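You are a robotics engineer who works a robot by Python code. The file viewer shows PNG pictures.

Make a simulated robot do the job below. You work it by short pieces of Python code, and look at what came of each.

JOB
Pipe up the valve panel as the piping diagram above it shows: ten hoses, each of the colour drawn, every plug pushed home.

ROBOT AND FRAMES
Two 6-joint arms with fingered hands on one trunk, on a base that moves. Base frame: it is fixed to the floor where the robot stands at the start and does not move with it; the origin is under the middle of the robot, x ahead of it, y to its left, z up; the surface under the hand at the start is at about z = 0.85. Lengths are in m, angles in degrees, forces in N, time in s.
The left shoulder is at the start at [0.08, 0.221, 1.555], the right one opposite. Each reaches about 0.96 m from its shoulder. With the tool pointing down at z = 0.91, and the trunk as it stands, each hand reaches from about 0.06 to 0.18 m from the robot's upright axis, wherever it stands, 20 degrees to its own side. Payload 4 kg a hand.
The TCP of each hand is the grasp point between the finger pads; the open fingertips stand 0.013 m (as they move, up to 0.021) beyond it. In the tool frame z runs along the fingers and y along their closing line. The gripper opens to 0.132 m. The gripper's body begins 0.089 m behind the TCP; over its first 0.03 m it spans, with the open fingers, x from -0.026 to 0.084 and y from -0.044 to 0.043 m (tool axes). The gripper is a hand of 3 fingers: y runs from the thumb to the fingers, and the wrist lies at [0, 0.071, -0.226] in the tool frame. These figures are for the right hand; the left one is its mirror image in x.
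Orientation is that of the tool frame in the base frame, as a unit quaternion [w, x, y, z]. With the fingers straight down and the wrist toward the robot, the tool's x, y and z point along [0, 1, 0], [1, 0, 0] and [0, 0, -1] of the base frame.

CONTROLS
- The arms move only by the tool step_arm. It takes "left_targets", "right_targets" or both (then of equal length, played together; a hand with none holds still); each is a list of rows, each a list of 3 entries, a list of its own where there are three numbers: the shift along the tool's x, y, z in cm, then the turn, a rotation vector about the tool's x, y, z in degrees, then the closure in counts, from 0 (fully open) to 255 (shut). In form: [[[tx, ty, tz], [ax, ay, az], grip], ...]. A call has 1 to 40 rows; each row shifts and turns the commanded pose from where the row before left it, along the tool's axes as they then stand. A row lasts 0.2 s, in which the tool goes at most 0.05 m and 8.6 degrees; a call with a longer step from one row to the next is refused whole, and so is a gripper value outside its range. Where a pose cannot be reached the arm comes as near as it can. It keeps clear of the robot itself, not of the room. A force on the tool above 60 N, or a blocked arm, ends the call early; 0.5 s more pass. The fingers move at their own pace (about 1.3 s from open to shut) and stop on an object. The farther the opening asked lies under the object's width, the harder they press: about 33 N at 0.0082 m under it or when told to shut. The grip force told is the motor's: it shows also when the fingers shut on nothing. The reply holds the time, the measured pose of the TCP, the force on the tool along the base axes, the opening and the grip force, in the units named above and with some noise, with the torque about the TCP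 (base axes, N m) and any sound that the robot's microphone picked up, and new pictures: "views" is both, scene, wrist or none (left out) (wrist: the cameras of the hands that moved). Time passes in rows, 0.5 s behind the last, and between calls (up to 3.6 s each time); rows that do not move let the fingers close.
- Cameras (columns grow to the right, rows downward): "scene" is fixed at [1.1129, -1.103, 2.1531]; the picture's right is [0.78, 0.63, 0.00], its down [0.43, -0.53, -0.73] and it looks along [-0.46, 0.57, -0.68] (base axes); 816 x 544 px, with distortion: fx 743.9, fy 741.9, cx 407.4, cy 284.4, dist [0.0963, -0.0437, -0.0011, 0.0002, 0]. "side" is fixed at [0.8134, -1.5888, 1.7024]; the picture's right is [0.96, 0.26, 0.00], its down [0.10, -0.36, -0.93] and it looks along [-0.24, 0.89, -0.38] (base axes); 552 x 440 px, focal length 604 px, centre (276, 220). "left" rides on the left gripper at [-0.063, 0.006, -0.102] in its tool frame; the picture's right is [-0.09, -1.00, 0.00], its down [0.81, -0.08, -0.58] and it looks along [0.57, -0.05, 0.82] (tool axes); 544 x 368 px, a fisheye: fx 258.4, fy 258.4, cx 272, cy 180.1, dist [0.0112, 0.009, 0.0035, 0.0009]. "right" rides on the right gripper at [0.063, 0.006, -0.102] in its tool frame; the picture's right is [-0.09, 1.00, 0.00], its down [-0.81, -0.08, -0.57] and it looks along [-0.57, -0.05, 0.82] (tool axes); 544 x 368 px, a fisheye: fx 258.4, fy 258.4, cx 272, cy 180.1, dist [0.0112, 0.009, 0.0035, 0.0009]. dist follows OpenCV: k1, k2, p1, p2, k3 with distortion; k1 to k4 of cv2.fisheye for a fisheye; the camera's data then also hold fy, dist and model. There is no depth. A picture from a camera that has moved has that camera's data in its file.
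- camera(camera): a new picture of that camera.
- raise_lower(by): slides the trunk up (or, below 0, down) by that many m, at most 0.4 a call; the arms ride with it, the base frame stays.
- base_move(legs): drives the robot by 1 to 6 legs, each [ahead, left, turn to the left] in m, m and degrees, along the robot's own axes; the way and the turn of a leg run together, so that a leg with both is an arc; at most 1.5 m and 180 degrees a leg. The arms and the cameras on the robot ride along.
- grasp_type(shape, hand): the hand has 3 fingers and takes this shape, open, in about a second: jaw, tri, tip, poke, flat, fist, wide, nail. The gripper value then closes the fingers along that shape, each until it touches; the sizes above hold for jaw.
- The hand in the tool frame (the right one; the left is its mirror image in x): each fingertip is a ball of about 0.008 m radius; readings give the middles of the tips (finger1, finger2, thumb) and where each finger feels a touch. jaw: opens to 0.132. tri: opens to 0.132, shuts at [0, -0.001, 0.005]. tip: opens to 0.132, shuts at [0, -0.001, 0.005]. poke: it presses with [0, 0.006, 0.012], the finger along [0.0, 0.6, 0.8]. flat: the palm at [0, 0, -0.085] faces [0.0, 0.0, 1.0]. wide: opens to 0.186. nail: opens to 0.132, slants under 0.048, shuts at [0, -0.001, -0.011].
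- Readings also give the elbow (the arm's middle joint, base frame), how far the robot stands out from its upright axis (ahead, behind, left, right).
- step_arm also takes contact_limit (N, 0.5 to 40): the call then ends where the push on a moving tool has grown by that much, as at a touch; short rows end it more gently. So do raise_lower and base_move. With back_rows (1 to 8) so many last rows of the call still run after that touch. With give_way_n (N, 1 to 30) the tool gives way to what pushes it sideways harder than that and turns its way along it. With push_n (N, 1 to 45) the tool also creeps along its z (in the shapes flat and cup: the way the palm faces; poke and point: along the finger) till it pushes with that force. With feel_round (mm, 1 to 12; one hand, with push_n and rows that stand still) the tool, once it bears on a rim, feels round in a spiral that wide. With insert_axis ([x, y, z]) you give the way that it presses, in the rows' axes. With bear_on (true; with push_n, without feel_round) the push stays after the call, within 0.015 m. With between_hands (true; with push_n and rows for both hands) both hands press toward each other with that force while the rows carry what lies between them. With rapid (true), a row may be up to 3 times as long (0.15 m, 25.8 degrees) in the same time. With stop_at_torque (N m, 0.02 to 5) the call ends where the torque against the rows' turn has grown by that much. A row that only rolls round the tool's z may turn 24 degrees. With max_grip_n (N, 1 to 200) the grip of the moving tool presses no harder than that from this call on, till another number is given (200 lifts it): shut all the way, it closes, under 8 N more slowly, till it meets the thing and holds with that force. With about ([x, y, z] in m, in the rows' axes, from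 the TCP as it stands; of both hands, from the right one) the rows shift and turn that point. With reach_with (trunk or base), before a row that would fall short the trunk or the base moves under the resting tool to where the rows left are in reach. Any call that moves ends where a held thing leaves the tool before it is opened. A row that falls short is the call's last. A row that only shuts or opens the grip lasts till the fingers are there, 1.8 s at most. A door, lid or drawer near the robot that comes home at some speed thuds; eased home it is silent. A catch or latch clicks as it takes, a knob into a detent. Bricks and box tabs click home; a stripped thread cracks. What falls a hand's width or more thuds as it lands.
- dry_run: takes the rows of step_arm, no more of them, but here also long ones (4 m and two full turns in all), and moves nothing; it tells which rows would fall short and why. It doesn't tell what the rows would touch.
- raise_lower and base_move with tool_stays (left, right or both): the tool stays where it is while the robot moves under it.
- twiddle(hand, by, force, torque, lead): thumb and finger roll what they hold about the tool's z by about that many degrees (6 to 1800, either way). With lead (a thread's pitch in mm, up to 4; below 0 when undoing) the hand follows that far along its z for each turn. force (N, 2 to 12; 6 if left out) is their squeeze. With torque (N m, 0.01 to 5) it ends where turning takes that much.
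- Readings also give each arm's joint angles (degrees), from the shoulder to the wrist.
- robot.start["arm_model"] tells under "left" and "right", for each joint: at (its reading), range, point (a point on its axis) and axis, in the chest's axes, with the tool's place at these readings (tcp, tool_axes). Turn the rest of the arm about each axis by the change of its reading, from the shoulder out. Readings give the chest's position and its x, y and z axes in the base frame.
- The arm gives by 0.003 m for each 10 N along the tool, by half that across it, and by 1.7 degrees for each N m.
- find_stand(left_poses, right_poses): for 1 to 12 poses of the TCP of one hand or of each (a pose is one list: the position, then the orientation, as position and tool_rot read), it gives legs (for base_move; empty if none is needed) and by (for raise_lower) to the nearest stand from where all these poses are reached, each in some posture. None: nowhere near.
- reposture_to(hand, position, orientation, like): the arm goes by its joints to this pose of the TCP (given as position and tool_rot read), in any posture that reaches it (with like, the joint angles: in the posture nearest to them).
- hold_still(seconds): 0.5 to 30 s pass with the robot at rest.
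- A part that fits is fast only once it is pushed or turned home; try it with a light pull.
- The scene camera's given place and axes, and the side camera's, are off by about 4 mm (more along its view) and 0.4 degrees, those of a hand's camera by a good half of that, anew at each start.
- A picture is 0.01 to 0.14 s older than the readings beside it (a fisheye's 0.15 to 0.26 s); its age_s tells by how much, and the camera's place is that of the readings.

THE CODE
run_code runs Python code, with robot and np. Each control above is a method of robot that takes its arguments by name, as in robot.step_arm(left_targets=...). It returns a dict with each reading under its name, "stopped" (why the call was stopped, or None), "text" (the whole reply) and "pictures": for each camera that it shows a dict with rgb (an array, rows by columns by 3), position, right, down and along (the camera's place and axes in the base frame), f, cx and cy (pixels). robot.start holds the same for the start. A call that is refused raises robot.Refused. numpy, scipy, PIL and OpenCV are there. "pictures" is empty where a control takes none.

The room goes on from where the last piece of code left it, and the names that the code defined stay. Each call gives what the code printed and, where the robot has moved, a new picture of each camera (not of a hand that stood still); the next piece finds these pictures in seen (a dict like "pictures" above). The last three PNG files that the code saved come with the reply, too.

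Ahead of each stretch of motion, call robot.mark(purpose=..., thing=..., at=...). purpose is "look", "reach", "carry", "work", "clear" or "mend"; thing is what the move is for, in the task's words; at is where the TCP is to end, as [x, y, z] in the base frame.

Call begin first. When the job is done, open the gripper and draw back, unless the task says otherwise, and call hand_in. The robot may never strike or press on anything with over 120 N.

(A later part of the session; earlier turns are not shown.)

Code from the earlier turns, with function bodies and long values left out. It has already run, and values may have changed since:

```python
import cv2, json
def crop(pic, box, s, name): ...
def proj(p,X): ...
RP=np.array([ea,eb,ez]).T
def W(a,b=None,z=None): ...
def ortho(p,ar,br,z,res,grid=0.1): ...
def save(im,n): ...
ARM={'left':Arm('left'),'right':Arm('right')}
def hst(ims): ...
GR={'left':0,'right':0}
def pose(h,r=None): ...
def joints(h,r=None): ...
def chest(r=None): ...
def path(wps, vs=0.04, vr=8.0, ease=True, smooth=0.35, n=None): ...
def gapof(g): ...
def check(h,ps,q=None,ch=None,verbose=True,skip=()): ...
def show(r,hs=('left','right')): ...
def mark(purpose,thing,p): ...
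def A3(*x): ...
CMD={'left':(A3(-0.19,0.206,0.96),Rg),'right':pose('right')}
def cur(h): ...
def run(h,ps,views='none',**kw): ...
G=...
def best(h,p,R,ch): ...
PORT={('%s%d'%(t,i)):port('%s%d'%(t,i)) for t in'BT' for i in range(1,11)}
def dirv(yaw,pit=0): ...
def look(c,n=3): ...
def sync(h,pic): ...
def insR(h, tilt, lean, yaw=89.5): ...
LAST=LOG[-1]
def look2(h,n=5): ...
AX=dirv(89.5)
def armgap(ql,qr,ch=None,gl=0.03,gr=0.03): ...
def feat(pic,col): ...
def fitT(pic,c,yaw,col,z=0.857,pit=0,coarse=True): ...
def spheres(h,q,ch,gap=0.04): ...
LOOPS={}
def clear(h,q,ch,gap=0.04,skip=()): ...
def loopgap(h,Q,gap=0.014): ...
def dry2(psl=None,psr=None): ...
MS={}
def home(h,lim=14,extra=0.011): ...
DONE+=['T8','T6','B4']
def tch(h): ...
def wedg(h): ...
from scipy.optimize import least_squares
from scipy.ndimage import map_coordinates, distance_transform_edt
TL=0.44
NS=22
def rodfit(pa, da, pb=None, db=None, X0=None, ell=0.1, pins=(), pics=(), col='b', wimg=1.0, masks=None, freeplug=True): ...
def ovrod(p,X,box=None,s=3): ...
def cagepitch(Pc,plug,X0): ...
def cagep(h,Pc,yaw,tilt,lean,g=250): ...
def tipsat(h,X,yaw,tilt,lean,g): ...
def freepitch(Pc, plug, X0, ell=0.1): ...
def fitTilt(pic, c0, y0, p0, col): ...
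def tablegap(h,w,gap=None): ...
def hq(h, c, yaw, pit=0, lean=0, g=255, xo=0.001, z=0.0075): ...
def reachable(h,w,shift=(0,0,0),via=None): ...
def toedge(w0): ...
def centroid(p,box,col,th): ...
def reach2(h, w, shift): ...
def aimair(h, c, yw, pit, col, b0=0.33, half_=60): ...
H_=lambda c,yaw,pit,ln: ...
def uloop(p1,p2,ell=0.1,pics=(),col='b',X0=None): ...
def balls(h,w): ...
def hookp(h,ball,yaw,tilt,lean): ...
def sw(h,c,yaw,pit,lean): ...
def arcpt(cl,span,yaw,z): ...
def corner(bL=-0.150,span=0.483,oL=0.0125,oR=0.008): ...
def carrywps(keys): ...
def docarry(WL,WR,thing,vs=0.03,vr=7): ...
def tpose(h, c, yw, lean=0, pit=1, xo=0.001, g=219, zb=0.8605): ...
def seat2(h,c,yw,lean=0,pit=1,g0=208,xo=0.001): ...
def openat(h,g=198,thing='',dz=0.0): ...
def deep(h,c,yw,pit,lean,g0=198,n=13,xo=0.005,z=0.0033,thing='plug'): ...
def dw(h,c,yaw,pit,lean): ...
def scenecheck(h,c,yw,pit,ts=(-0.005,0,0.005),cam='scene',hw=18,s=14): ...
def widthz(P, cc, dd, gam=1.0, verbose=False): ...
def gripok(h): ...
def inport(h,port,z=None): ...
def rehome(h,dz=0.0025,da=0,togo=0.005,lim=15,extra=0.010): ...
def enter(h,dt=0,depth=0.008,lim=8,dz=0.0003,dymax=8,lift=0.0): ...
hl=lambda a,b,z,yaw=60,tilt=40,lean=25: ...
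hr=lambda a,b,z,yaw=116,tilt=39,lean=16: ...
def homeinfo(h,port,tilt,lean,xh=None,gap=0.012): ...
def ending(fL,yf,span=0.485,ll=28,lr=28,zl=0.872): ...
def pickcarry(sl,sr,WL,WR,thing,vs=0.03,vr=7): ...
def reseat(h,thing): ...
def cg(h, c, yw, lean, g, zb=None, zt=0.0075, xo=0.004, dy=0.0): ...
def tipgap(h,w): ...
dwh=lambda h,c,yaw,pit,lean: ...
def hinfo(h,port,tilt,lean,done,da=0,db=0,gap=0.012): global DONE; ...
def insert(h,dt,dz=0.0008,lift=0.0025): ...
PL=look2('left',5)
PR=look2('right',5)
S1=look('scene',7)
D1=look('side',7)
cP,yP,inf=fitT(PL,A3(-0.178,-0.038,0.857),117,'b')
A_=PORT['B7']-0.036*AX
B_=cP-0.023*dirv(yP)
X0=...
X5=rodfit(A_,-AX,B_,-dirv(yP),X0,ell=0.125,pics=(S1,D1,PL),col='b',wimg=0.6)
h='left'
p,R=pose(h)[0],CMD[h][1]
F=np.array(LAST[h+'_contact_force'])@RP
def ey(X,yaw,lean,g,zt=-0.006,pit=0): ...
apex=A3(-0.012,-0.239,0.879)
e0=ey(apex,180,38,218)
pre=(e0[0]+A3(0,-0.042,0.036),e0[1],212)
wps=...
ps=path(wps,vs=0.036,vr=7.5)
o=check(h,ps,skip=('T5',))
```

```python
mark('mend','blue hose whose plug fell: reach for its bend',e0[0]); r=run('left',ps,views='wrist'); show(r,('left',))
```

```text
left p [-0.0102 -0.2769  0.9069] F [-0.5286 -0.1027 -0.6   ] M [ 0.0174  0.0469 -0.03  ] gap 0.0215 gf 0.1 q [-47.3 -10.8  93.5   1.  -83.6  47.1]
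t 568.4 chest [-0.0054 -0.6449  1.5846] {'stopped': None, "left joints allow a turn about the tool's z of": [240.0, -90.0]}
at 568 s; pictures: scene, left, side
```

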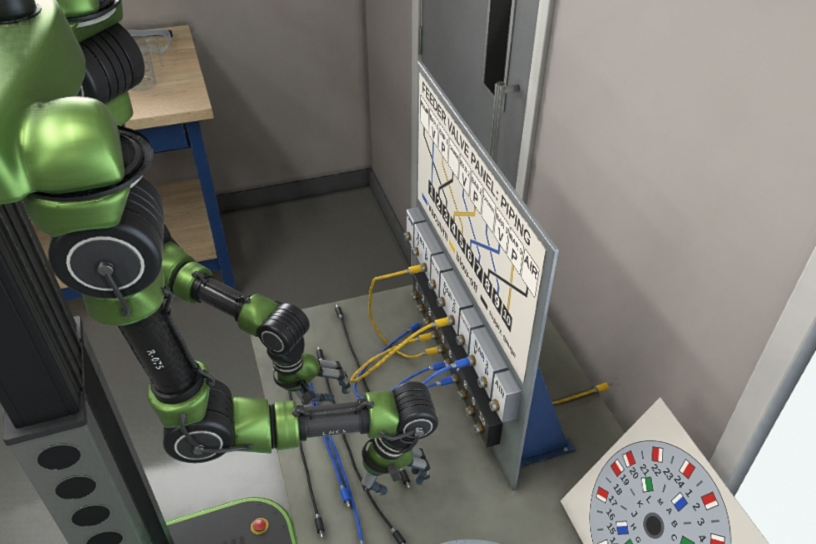

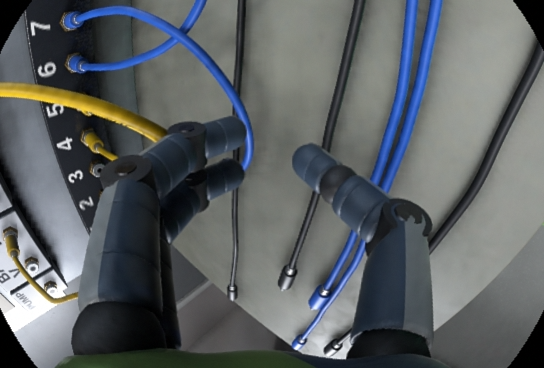

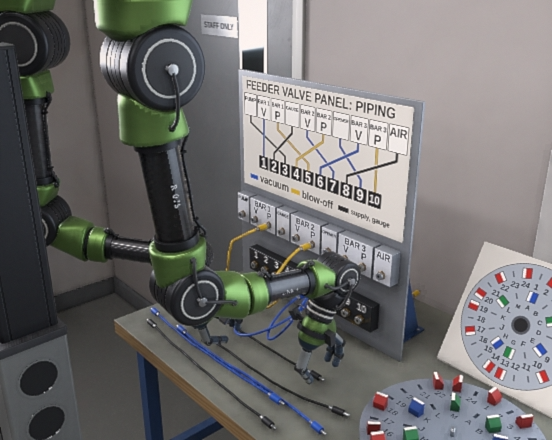

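```python
PL2=look2('left',5); sync('left',PL2)
def tubeline(P,X,col='b',hw=9):
    # centre of the tube in the picture, across the projected curve X
    uv=proj(P,W(X)); f=cv2.GaussianBlur(feat(P,col).astype(np.float32),(0,0),0.7); out=[]
    for i in range(1,len(X)-1):
        t=uv[i+1]-uv[i-1]; t/=np.linalg.norm(t); n=np.array([-t[1],t[0]]); s=np.arange(-hw,hw+.01,0.25); Q=uv[i]+s[:,None]*n; v=map_coordinates(f,[Q[:,1],Q[:,0]],order=1); w=np.maximum(0,v-0.55*v.max())
        out.append((i,uv[i]+n*(s@w/w.sum()),n,v.max()))
    return out
X=X5.copy(); X[5:15,2]-=0.005; X[7:14,1]-=0.004
for it in range(4):
    obs=[tubeline(P_,X,hw=hw) for P_,hw in((S1,4),(D1,4),(PL2,12))]
    for i in range(7,14):
        t=X[i+1]-X[i-1]; t/=np.linalg.norm(t); oo=[(P_,o[i-1]) for P_,o in zip((S1,D1,PL2),obs) if o[i-1][3]>35]
        f=lambda x:np.r_[[(proj(P_,W(x))-o[1])@o[2] for P_,o in oo],1000*(x-X[i])@t,40*(x-X[i])]
        s_=least_squares(f,X[i]); X[i]=s_.x
        if it==3: print(i,np.round(X[i],4),len(oo),np.round(s_.fun[:len(oo)],1))
save(hst([ovrod(S1,X[5:16],s=5),ovrod(D1,X[5:16],s=5),ovrod(PL2,X[5:16],s=2)]),'a.png'); X5=X
```

```text
code334:7: RuntimeWarning: invalid value encountered in scalar divide
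  out.append((i,uv[i]+n*(s@w/w.sum()),n,v.max()))
7 [ 0.0286 -0.2063  0.892 ] 2 [ 0. -0.]
8 [ 0.0115 -0.2155  0.8815] 2 [ 0. -0.]
9 [-0.0009 -0.2284  0.8809] 3 [ 0.7  1.  -0.5]
10 [-0.0149 -0.2318  0.8748] 3 [ 0.  0. -0.]
11 [-0.0329 -0.23    0.8698] 3 [ 0.   0.6 -0.2]
12 [-0.0503 -0.2237  0.8655] 2 [ 0. -0.]
13 [-0.0664 -0.2119  0.8714] 2 [ 0. -0.]
at 568 s; pictures: a.png
```

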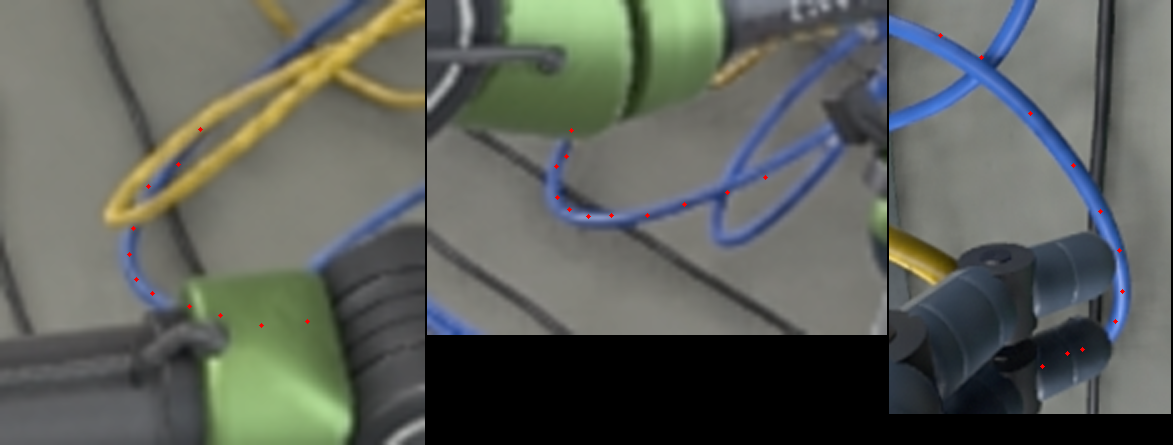

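```python
h='left'; X_=A3(-0.006,-0.2305,0.878); e0=ey(X_,188,36,230,zt=-0.0045,pit=-10); ea=(e0[0]-e0[1][:,2]*0.020,e0[1],214); eb=(e0[0]-e0[1][:,2]*0.007,e0[1],222)
ps=path([cur(h),ea,eb,e0],vs=0.009,vr=4)+[e0[:2]+(240,),e0[:2]+(250,)]
o=check(h,ps); print([loopgap(h,[q],0.016)[0] for q in o['Q']],[tipgap(h,w)[2] for w in ps])
if dry2(ps,None):
    mark('mend','blue hose: close the fingers loosely round its tube',e0[0]); r=run(h,ps,max_grip_n=3,contact_limit=6,views='wrist'); show(r,(h,)); tch(h)
```

```text
left n 11 ikerr 0.0000 margin 31.7@0 [-47. -10.  93.   2. -83.  47.] maxstep 2 clear 0.066 hand-table@8 end [-37.  -5.  82.  10. -73.  41.]
[0.012, 0.007, -0.0, -0.005, -0.008, -0.003, -0.005, -0.008, -0.007, -0.007, -0.007] [np.float64(43.0), np.float64(40.2), np.float64(36.6), np.float64(33.0), np.float64(29.4), np.float64(25.0), np.float64(18.9), np.float64(15.0), np.float64(13.4), np.float64(13.7), np.float64(13.7)]
dry: every row is in reach
left p [-0.0059 -0.2273  0.8734] F [ 0.1513 -0.9732  0.2   ] M [0.003  0.0138 0.01  ] gap 0.0036 gf 0.1 q [-37.   -5.8  82.9  10.5 -73.3  41.1]
t 572.8 chest [-0.0052 -0.6446  1.5846] {'stopped': None, 'left_mean force': [-0.19, -0.31, 0.01], 'right_mean force': [0.0, 0.1, -0.08], "left joints allow a turn about the tool's z of": [240.0, -100.0]}
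left gap 3.6 gf 0.1 tips [[9.2, 5.2], [9.1, 5.8], [-9.7, 4.1]] d [None, None, None]
at 573 s; pictures: scene, left, side
```

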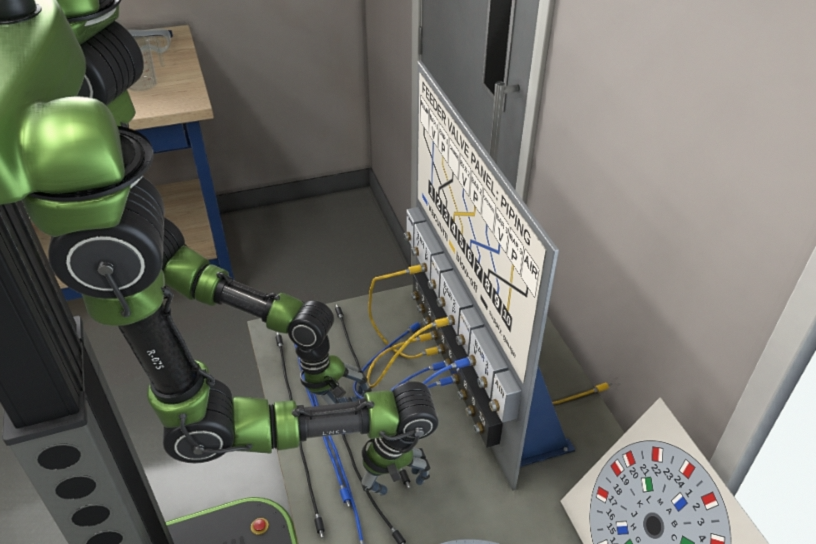

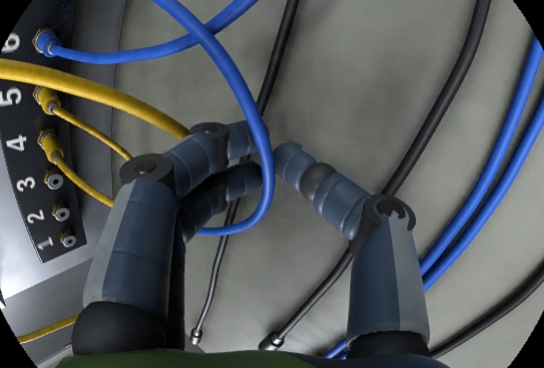

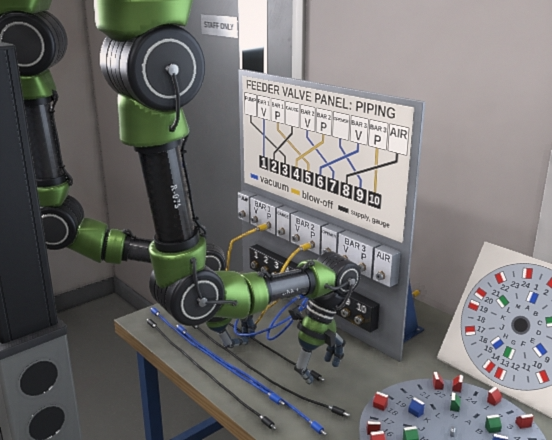

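```python
h='left'; w1=ey((-0.004,-0.29,0.898),190,35,255,pit=-8); w2=ey((-0.016,-0.358,0.925),194,34,255,pit=-5)
ps=path([cur(h),w1,w2],vs=0.02); o=check(h,ps); print(min(armgap(q,joints('right')) for q in o['Q']))
if dry2(ps,None):
    mark('mend','blue hose: draw its free end out of the yellow loop',w2[0]); r=run(h,ps,max_grip_n=3,contact_limit=4,views='wrist'); show(r,(h,)); tch(h)
```

```text
left n 9 ikerr 0.0000 margin 33.0@8 [-56. -18. 103.   8. -82.  68.] maxstep 4 clear 0.069 hand-table@0 end [-56. -18. 103.   8. -82.  68.]
(np.float64(0.102), 'cam', 'cam')
dry: every row is in reach
left p [-0.0056 -0.2503  0.8808] F [1.3617 1.9483 1.5   ] M [-0.003  -0.0138  0.05  ] gap 0.0001 gf 3.2 q [-40.   -8.3  87.   10.  -74.8  45.6]
t 575.0 chest [-0.0052 -0.6442  1.5846] {'stopped': "stopped in row 3 (left hand): the force on the tool changed by as much as was asked; the commanded pose now lies on the row's line, as far along as the tool got", "left joints allow a turn about the tool's z of": [250.0, -100.0], 'stopped in row 3 (left hand)': "the force on the tool changed by as much as was asked; the commanded pose now lies on the row's line, as far along as the tool got"}
left gap 0.1 gf 3.2 tips [[10.2, 7.1], [6.1, 6.1], [-5.9, 5.3]] d [None, None, None]  stopped in row 3 (left hand): the force on the tool changed by as much as was asked; the commanded pose now lies on the row's line, as far along as the tool got
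at 575 s; pictures: scene, left, side
```

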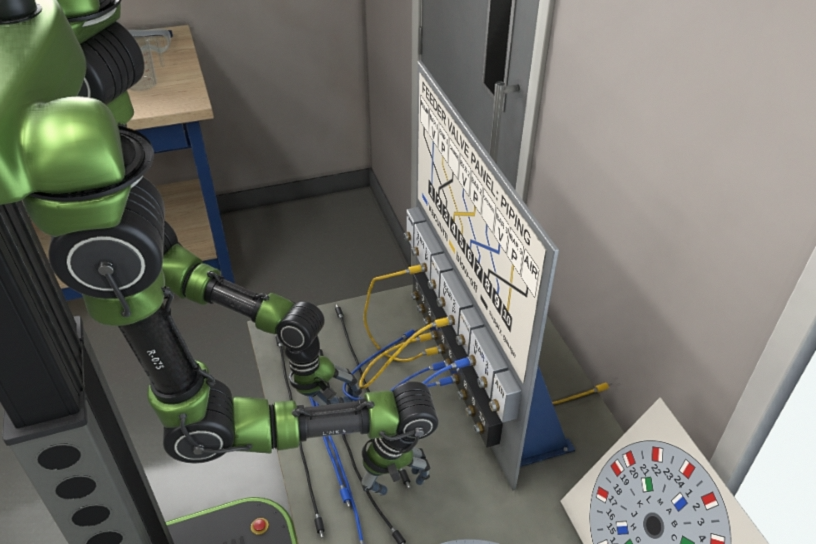

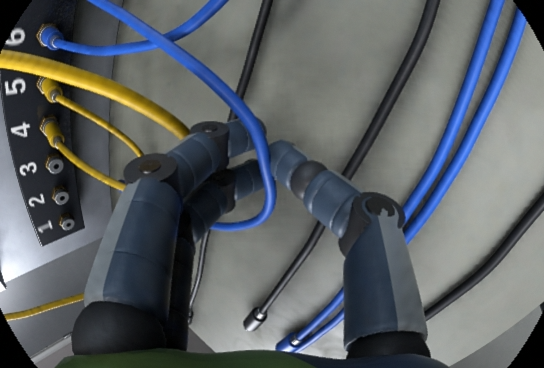

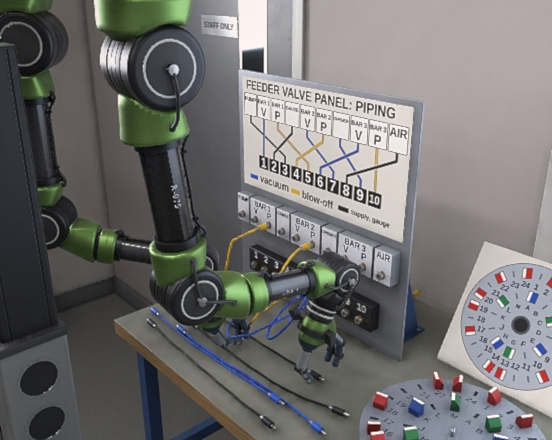

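```python
S1=look('scene',7); D1=look('side',7); PL2=look2('left',5)
H=LOOPS['h3']; sel=H[::3]; save(hst([ovrod(S1,H,s=5),ovrod(PL,H[14:],box=(250,0,544,130),s=2)]),'a.png')
for X_,yw_,ln in(((-0.012,-0.236,0.879),184,35),((-0.055,-0.225,0.879),158,34),((-0.085,-0.195,0.879),140,33),((-0.10,-0.172,0.879),135,30),((-0.10,-0.172,0.879),150,30),((-0.11,-0.16,0.881),140,24)):
    w=ey(X_,yw_,ln,247,pit=-4); q=best('left',w[0],w[1],chest()); lg={}
    for k in LOOPS:
        S,N=spheres('left',q,chest(),0.005); d=np.linalg.norm(S[:,None,:3]-LOOPS[k][None],axis=2)-S[:,3:4]-0.003; lg[k]=(round(d.min(),3),N[d.min(1).argmin()])
    print(X_,yw_,int(ARM['left'].margin(q)),clear('left',q,chest(),0.005),lg,tipgap('left',w))
crop(S1,(335,260,480,430),5,'b.png')
```

```text
(-0.012, -0.236, 0.879) 184 35 (0.0681, 'hand', 'table') {'h3': (np.float64(0.097), 'finger'), 'h8': (np.float64(0.029), 'finger'), 'h6': (np.float64(-0.01), 'finger')} [26.9 28.6 13.3]
(-0.055, -0.225, 0.879) 158 31 (0.0693, 'hand', 'table') {'h3': (np.float64(0.06), 'finger'), 'h8': (np.float64(0.058), 'finger'), 'h6': (np.float64(-0.005), 'finger')} [26.6 28.3 13.4]
(-0.085, -0.195, 0.879) 140 28 (0.0704, 'hand', 'table') {'h3': (np.float64(0.024), 'tip'), 'h8': (np.float64(0.076), 'finger'), 'h6': (np.float64(-0.0), 'finger')} [26.3 28.  13.5]
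(-0.1, -0.172, 0.879) 135 26 (0.0678, 'finger', 'B4') {'h3': (np.float64(0.003), 'hand'), 'h8': (np.float64(0.085), 'finger'), 'h6': (np.float64(0.005), 'finger')} [25.4 27.1 13.9]
(-0.1, -0.172, 0.879) 150 26 (0.0703, 'finger', 'B4') {'h3': (np.float64(0.002), 'tip'), 'h8': (np.float64(0.087), 'finger'), 'h6': (np.float64(0.004), 'finger')} [25.4 27.1 13.9]
(-0.11, -0.16, 0.881) 140 20 (0.0439, 'wrist', 'T3') {'h3': (np.float64(-0.007), 'finger'), 'h8': (np.float64(0.093), 'finger'), 'h6': (np.float64(0.009), 'finger')} [25.6 27.3 16.7]
at 575 s; pictures: a.png, b.png
```

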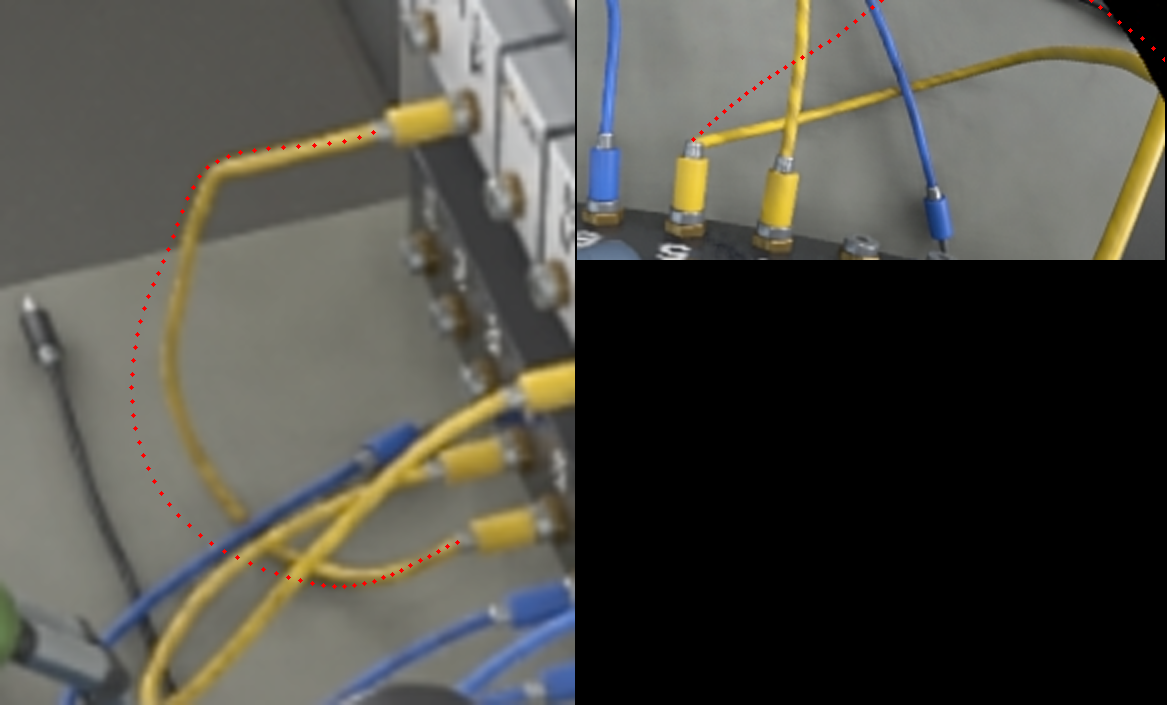

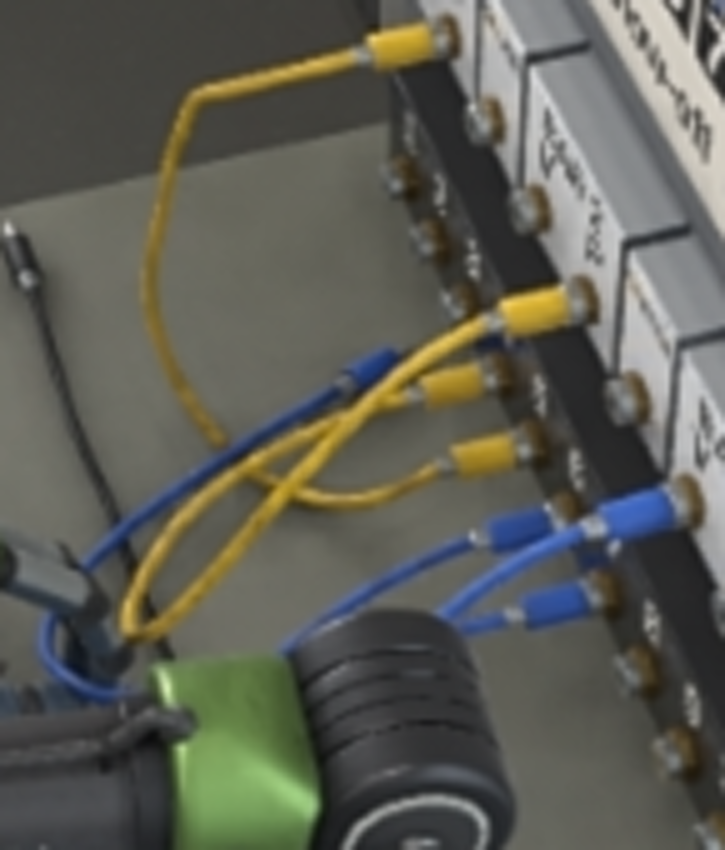

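```python
import inspect
S1=look('scene',4); D1=look('side',4); L1=look('left',4)
crop(S1,(150,120,620,480),3,'s.png'); crop(D1,(60,100,460,400),3,'d.png'); crop(L1,(0,0,544,368),2,'l.png')
print(pose('left'),pose('right'),GR)
```

```text
(array([-0.0056, -0.2503,  0.8808]), array([[-0.9743, -0.2216,  0.0404],
       [-0.1549,  0.7894,  0.594 ],
       [-0.1636,  0.5725, -0.8034]])) (array([ 0.2382, -0.2152,  0.9055]), array([[-0.9962, -0.0012, -0.0875],
       [-0.0208,  0.9747,  0.2224],
       [ 0.0851,  0.2234, -0.971 ]])) {'left': 255, 'right': 150}
at 575 s; pictures: s.png, d.png, l.png
```

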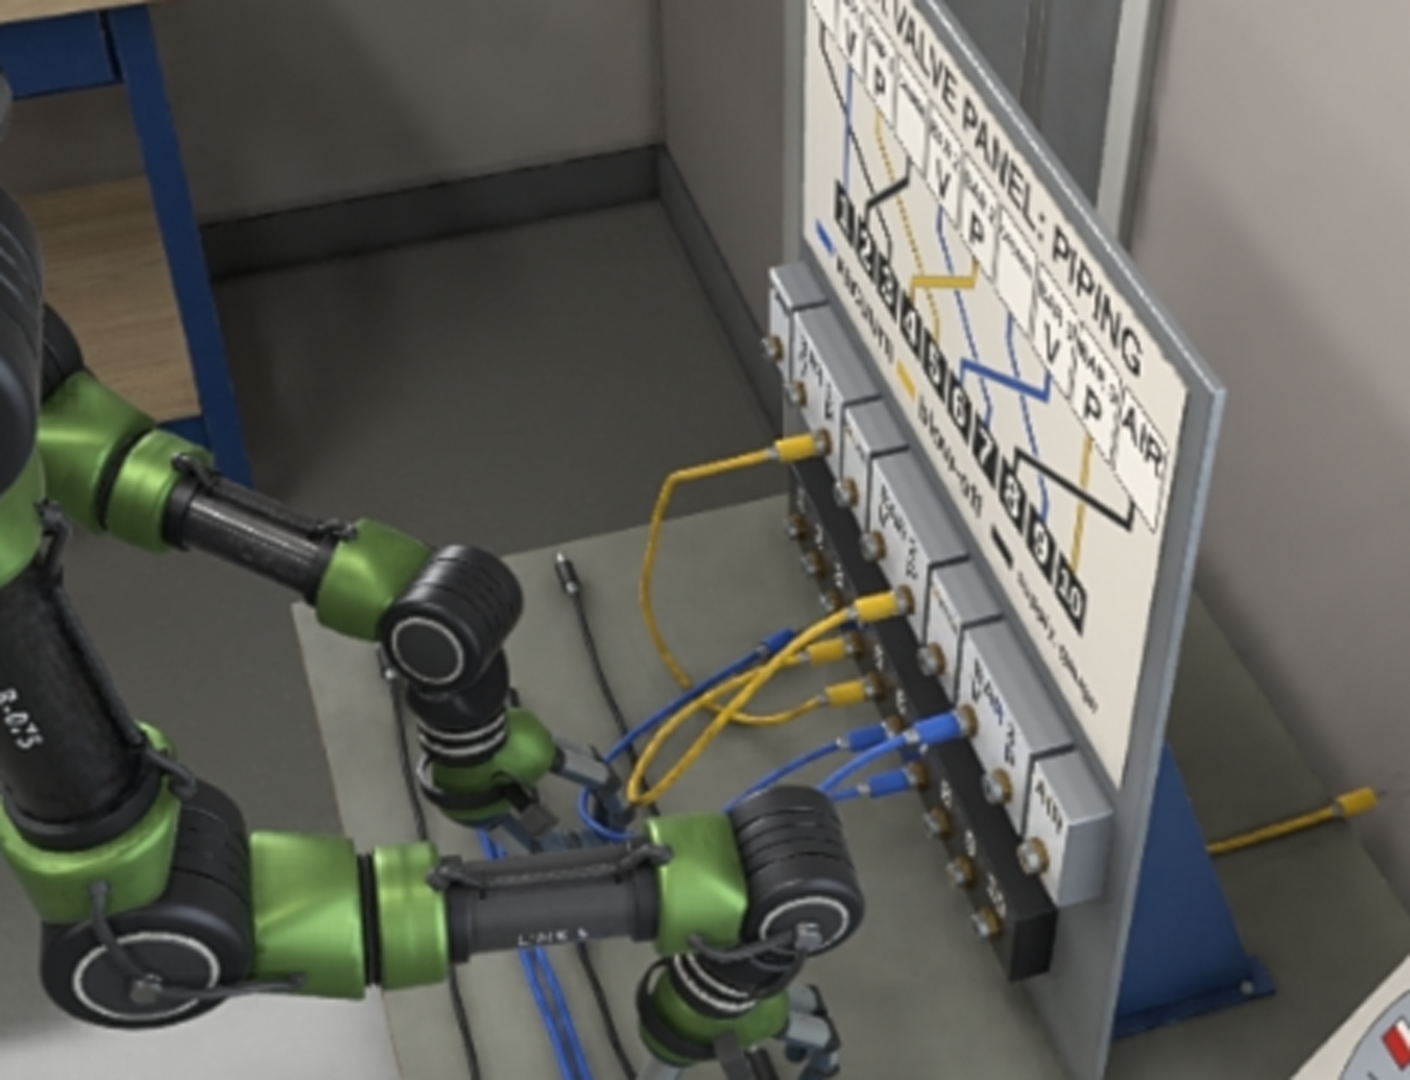

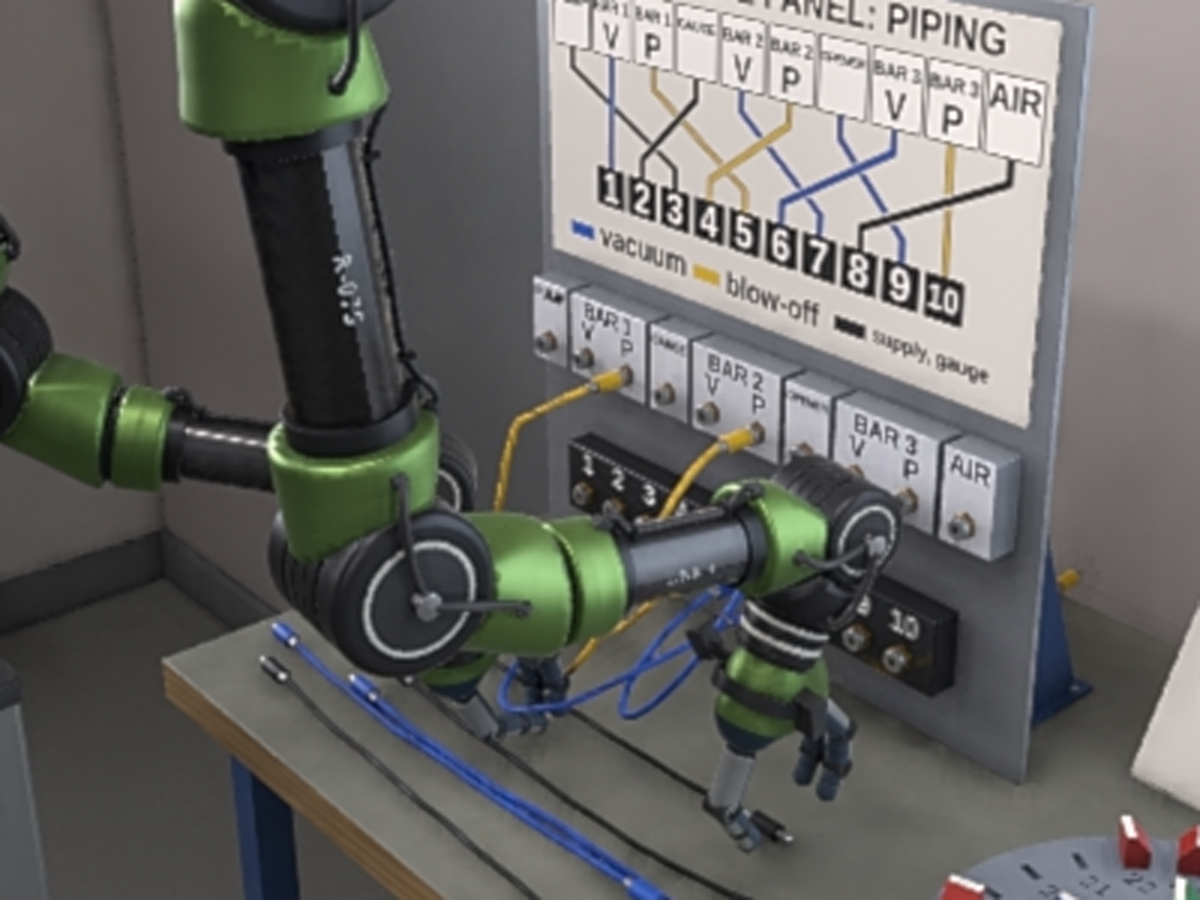

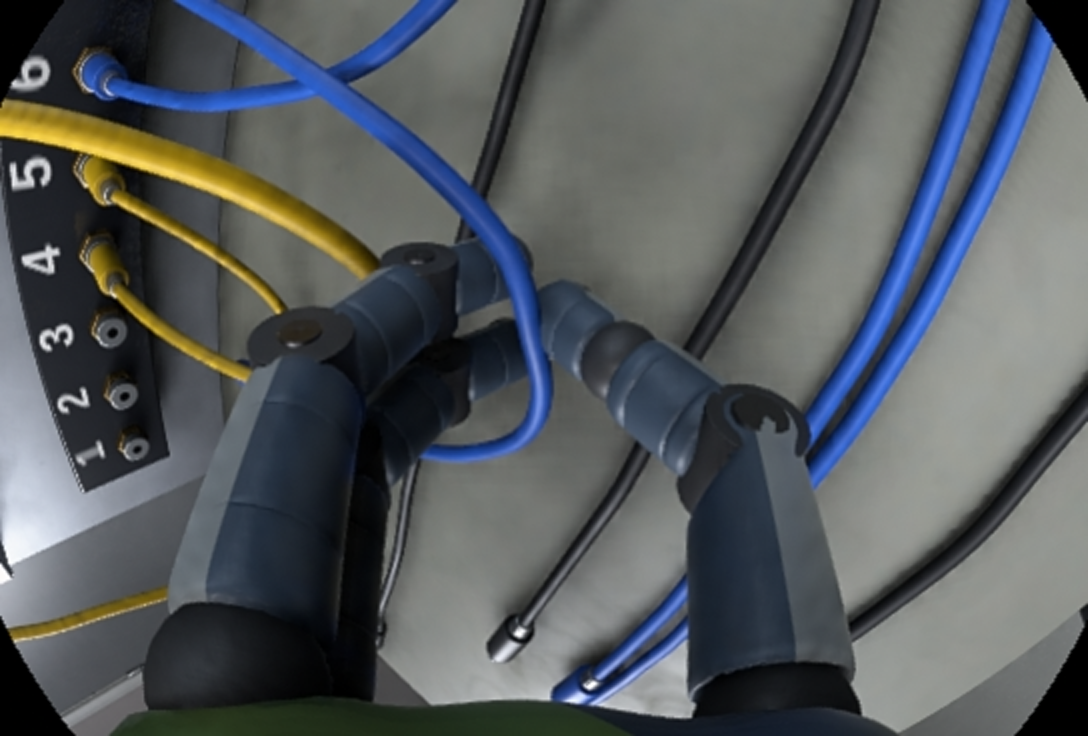

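```python
pa=PORT['B7']-0.036*AX
Xe=pose('left')[0]+pose('left')[1]@A3(0,0,-0.006)
X5n=rodfit(pa,-AX,None,None,X5,ell=0.1,pins=[Xe],pics=[S1,D1,L1],col='b')
print(np.round(X5n[::2],3))
save(hst([ovrod(S1,X5n,s=4),ovrod(D1,X5n,s=4)]),'o.png')
save(ovrod(L1,X5n,box=(0,0,544,368),s=2),'l.png')
```

```text
[[ 0.06  -0.079  0.933]
 [ 0.057 -0.118  0.926]
 [ 0.048 -0.156  0.919]
 [ 0.039 -0.194  0.911]
 [ 0.022 -0.228  0.898]
 [-0.006 -0.254  0.885]
 [-0.04  -0.253  0.866]
 [-0.074 -0.234  0.858]
 [-0.096 -0.201  0.854]
 [-0.113 -0.166  0.86 ]
 [-0.13  -0.13   0.859]
 [-0.154 -0.098  0.857]
 [-0.179 -0.072  0.857]]
at 575 s; pictures: o.png, l.png
```

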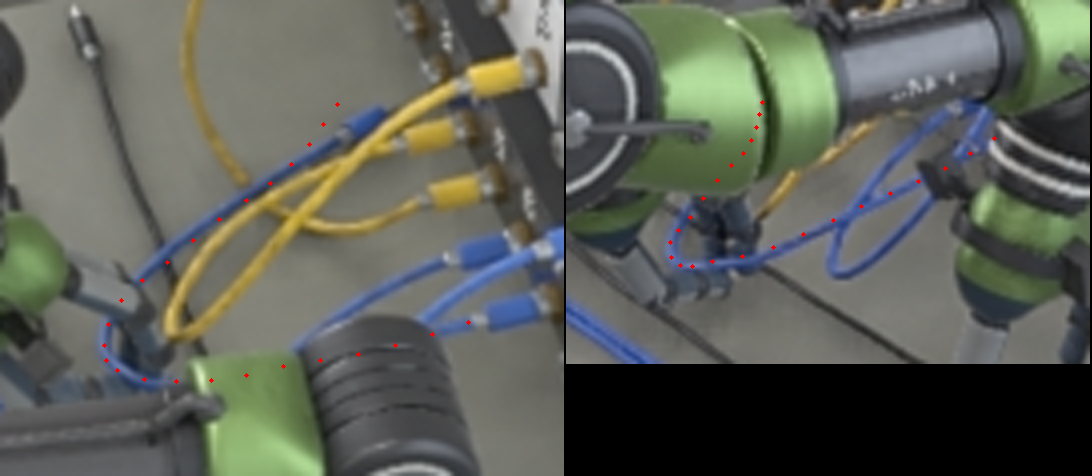

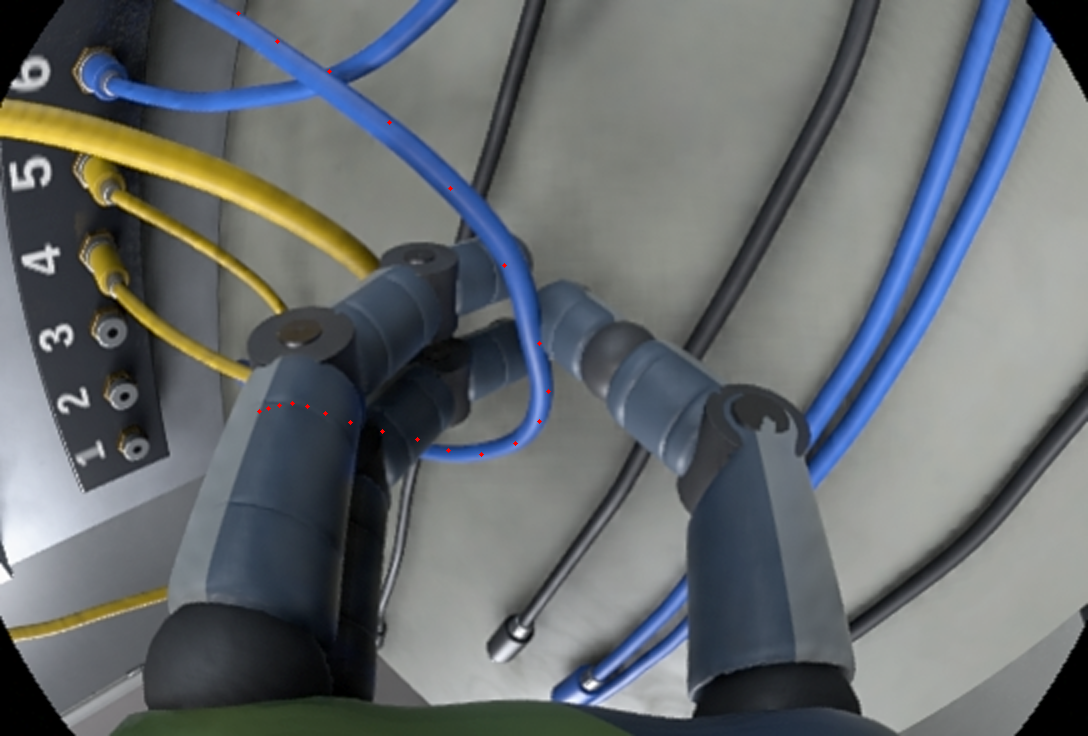

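```python
h='left'
wps=[CMD[h]+(255,),ey((-0.016,-0.243,0.881),180,35,249),ey((-0.055,-0.236,0.879),160,34,249),ey((-0.086,-0.203,0.879),140,33,249)]
ps=path(wps,vs=0.012,vr=5)
o=check(h,ps); print(loopgap(h,o['Q'])); print(gapof(249),gapof(247))
if dry2(ps,None):
    mark('mend','blue hose BAR 2 V to 7: slide along the tube toward its loose plug',ps[-1][0])
    r=run(h,ps,contact_limit=6); show(r,(h,)); print(r['left_touch'])
    S1=look('scene',3); D1=look('side',3); L1=look('left',3)
    crop(S1,(230,240,480,440),4,'s.png'); crop(L1,(0,0,544,368),2,'l.png')
```

```text
left n 13 ikerr 0.0000 margin 30.2@11 [-19.  -4.  83.  -2. -85. -20.] maxstep 7 clear 0.070 hand-table@6 end [-19.  -4.  82.  -3. -85. -22.]
(-0.009, 'finger', 'h6', 3, array([-0.007, -0.239,  0.943]))
0.00310588235294118 0.004141176470588236
dry: every row is in reach
left p [-0.0856 -0.1987  0.8746] F [-0.353  -1.2982 -0.9   ] M [0.006  0.0276 0.02  ] gap 0.0025 gf 0.1 q [-18.4  -4.6  83.1  -2.8 -84.6 -22.2]
t 580.2 chest [-0.0055 -0.6447  1.5846] {'stopped': None, "left joints allow a turn about the tool's z of": [130.0, -200.0]}
Traceback (most recent call last):
  File "code342", line 7, in <module>
    r=run(h,ps,contact_limit=6); show(r,(h,)); print(r['left_touch'])
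                                                     ~^^^^^^^^^^^^^^
KeyError: 'left_touch'
at 580 s; pictures: scene, left, side
```

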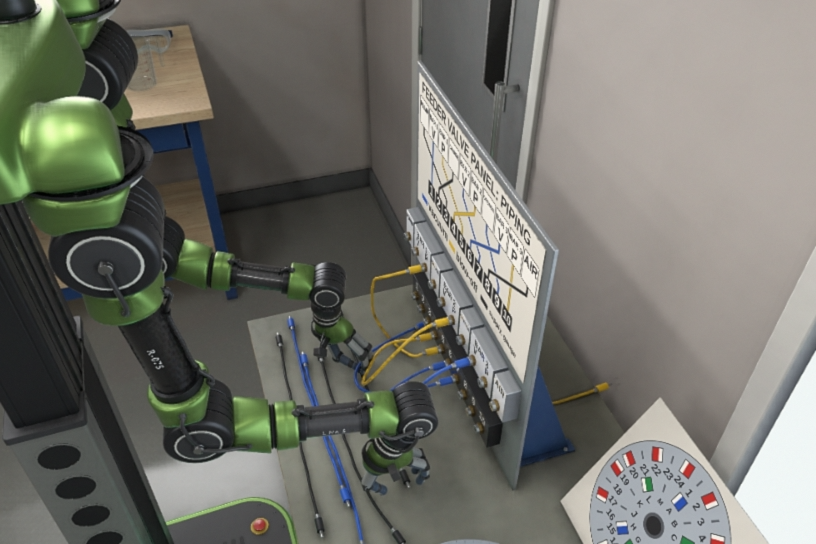

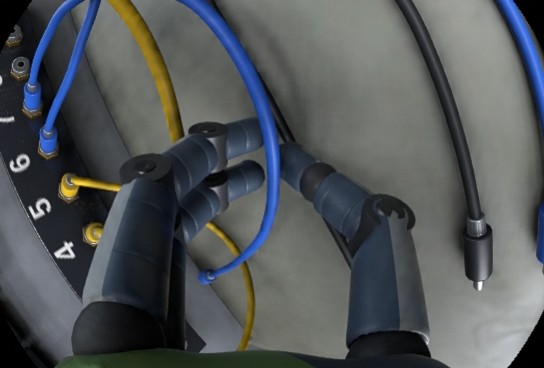

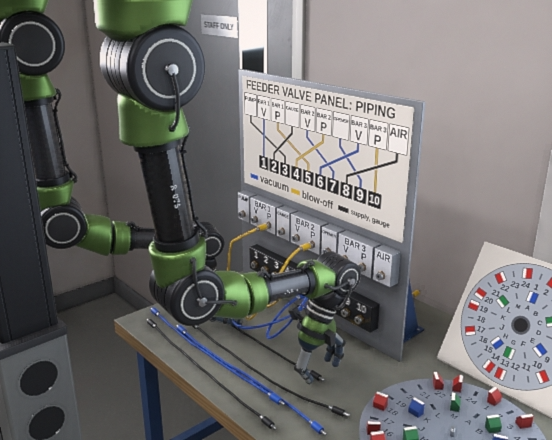

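```python
S1=look('scene',3); D1=look('side',3); L1=look('left',3)
Xe=pose('left')[0]+pose('left')[1]@A3(0,0,-0.008)
X0=X5n.copy(); X0[-3:]+=A3(0.012,0.006,0)
X5=rodfit(pa,-AX,None,None,X0,ell=0.1,pins=[Xe],pics=[S1,D1,L1],col='b')
print(np.round(X5[::2],3), np.linalg.norm(X5-Xe,axis=1).argmin(), len(X5), TL/NS)
save(hst([ovrod(S1,X5,s=5),ovrod(D1,X5,s=5)]),'o.png')
save(ovrod(L1,X5,box=(0,0,544,368),s=2),'l.png')
```

```text
[[ 0.06  -0.079  0.933]
 [ 0.061 -0.118  0.927]
 [ 0.051 -0.156  0.919]
 [ 0.035 -0.192  0.92 ]
 [ 0.013 -0.223  0.91 ]
 [-0.023 -0.236  0.897]
 [-0.058 -0.225  0.884]
 [-0.09  -0.201  0.88 ]
 [-0.119 -0.173  0.877]
 [-0.139 -0.14   0.871]
 [-0.152 -0.102  0.867]
 [-0.165 -0.064  0.863]
 [-0.182 -0.033  0.859]] 14 25 0.02
at 580 s; pictures: o.png, l.png
```

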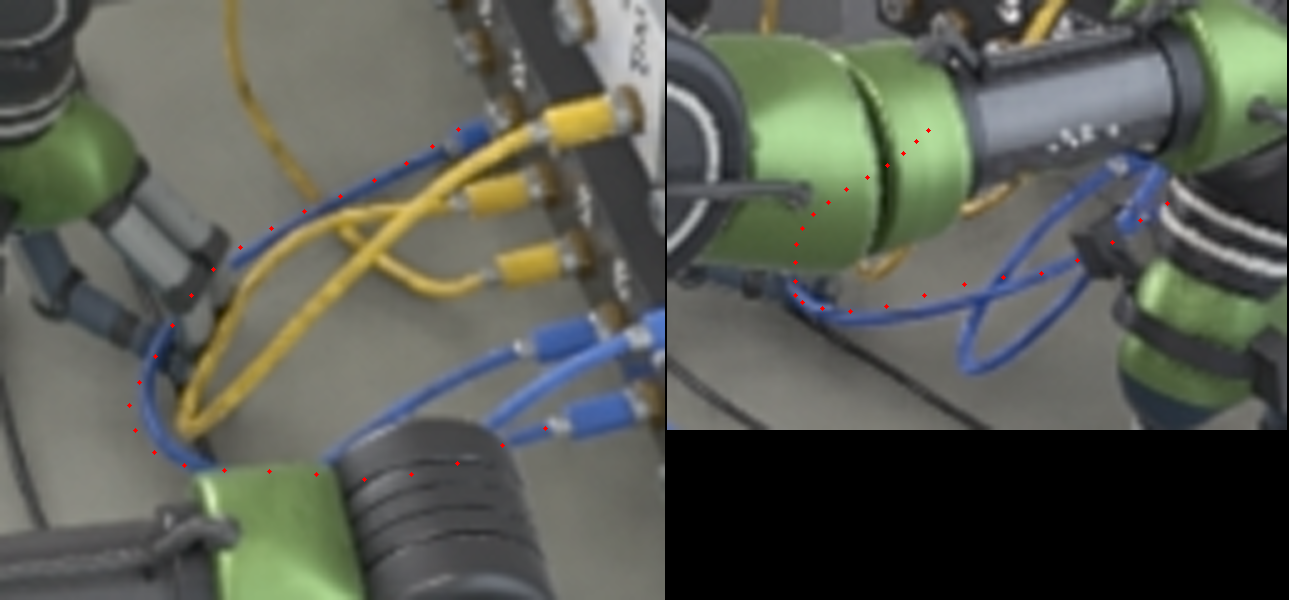

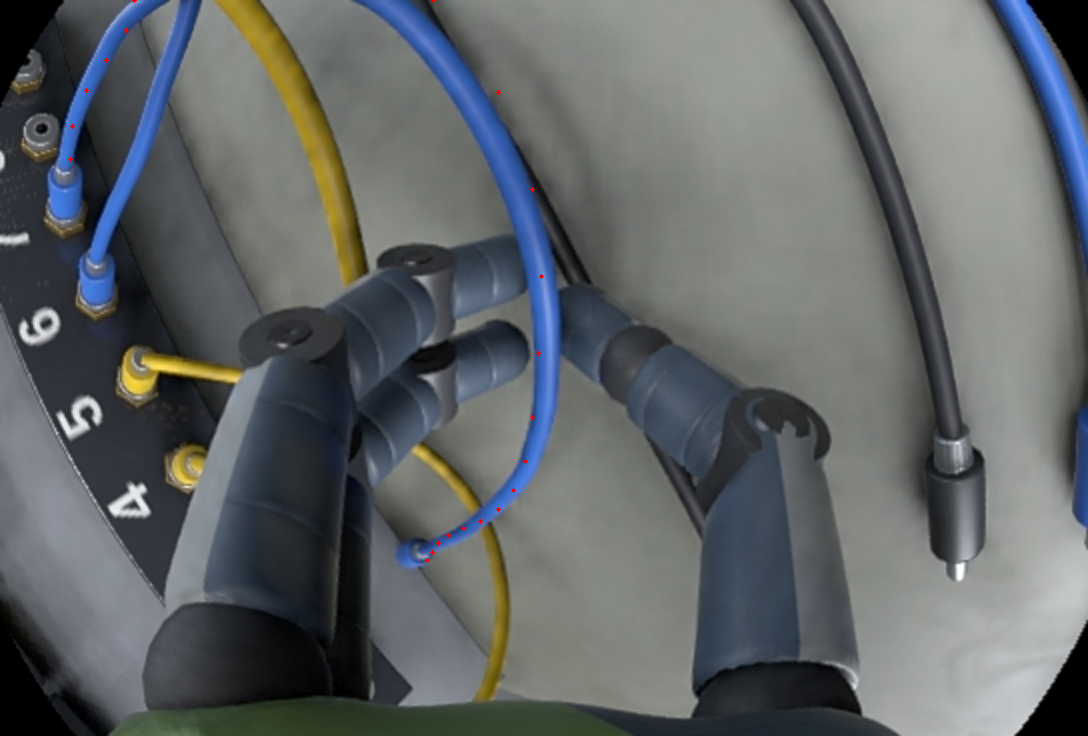

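```python
h='left'
wps=[CMD[h]+(255,),ey((-0.072,-0.245,0.886),143,33,255),ey((-0.052,-0.300,0.900),158,33,255),ey((-0.045,-0.325,0.925),178,33,255)]
ps=path(wps,vs=0.014,vr=5)
o=check(h,ps); print(loopgap(h,o['Q'])); print([round(float(np.linalg.norm(w[0]-pa)),3) for w in wps])
if dry2(ps,None):
    mark('mend','blue hose BAR 2 V to 7: draw its loose end out of the yellow loop',ps[-1][0])
    r=run(h,ps,contact_limit=6); show(r,(h,))
    S1=look('scene',3); D1=look('side',3); L1=look('left',3)
    crop(S1,(230,240,480,440),4,'s.png'); crop(L1,(0,0,544,368),2,'l.png')
```

```text
left n 14 ikerr 0.0000 margin 24.9@13 [-45. -18. 102.   5. -90.  42.] maxstep 7 clear 0.071 hand-table@0 end [-45. -18. 102.   5. -90.  42.]
(0.001, 'finger', 'h6', 0, array([-0.056, -0.192,  0.909]))
[0.198, 0.216, 0.248, 0.265]
dry: every row is in reach
left p [-0.0487 -0.3023  0.9042] F [1.2459 3.4202 0.2   ] M [-0.0306 -0.0078  0.08  ] gap 0.0 gf 2.8 q [-39.5 -16.8  99.4   2.7 -89.   24.4]
t 585.9 chest [-0.0053 -0.6442  1.5846] {'stopped': "stopped in row 12 (left hand): the force on the tool changed by as much as was asked; the commanded pose now lies on the row's line, as far along as the tool got", "left joints allow a turn about the tool's z of": [210.0, -130.0], 'stopped in row 12 (left hand)': "the force on the tool changed by as much as was asked; the commanded pose now lies on the row's line, as far along as the tool got"}
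at 586 s; pictures: scene, left, side, s.png, l.png
```

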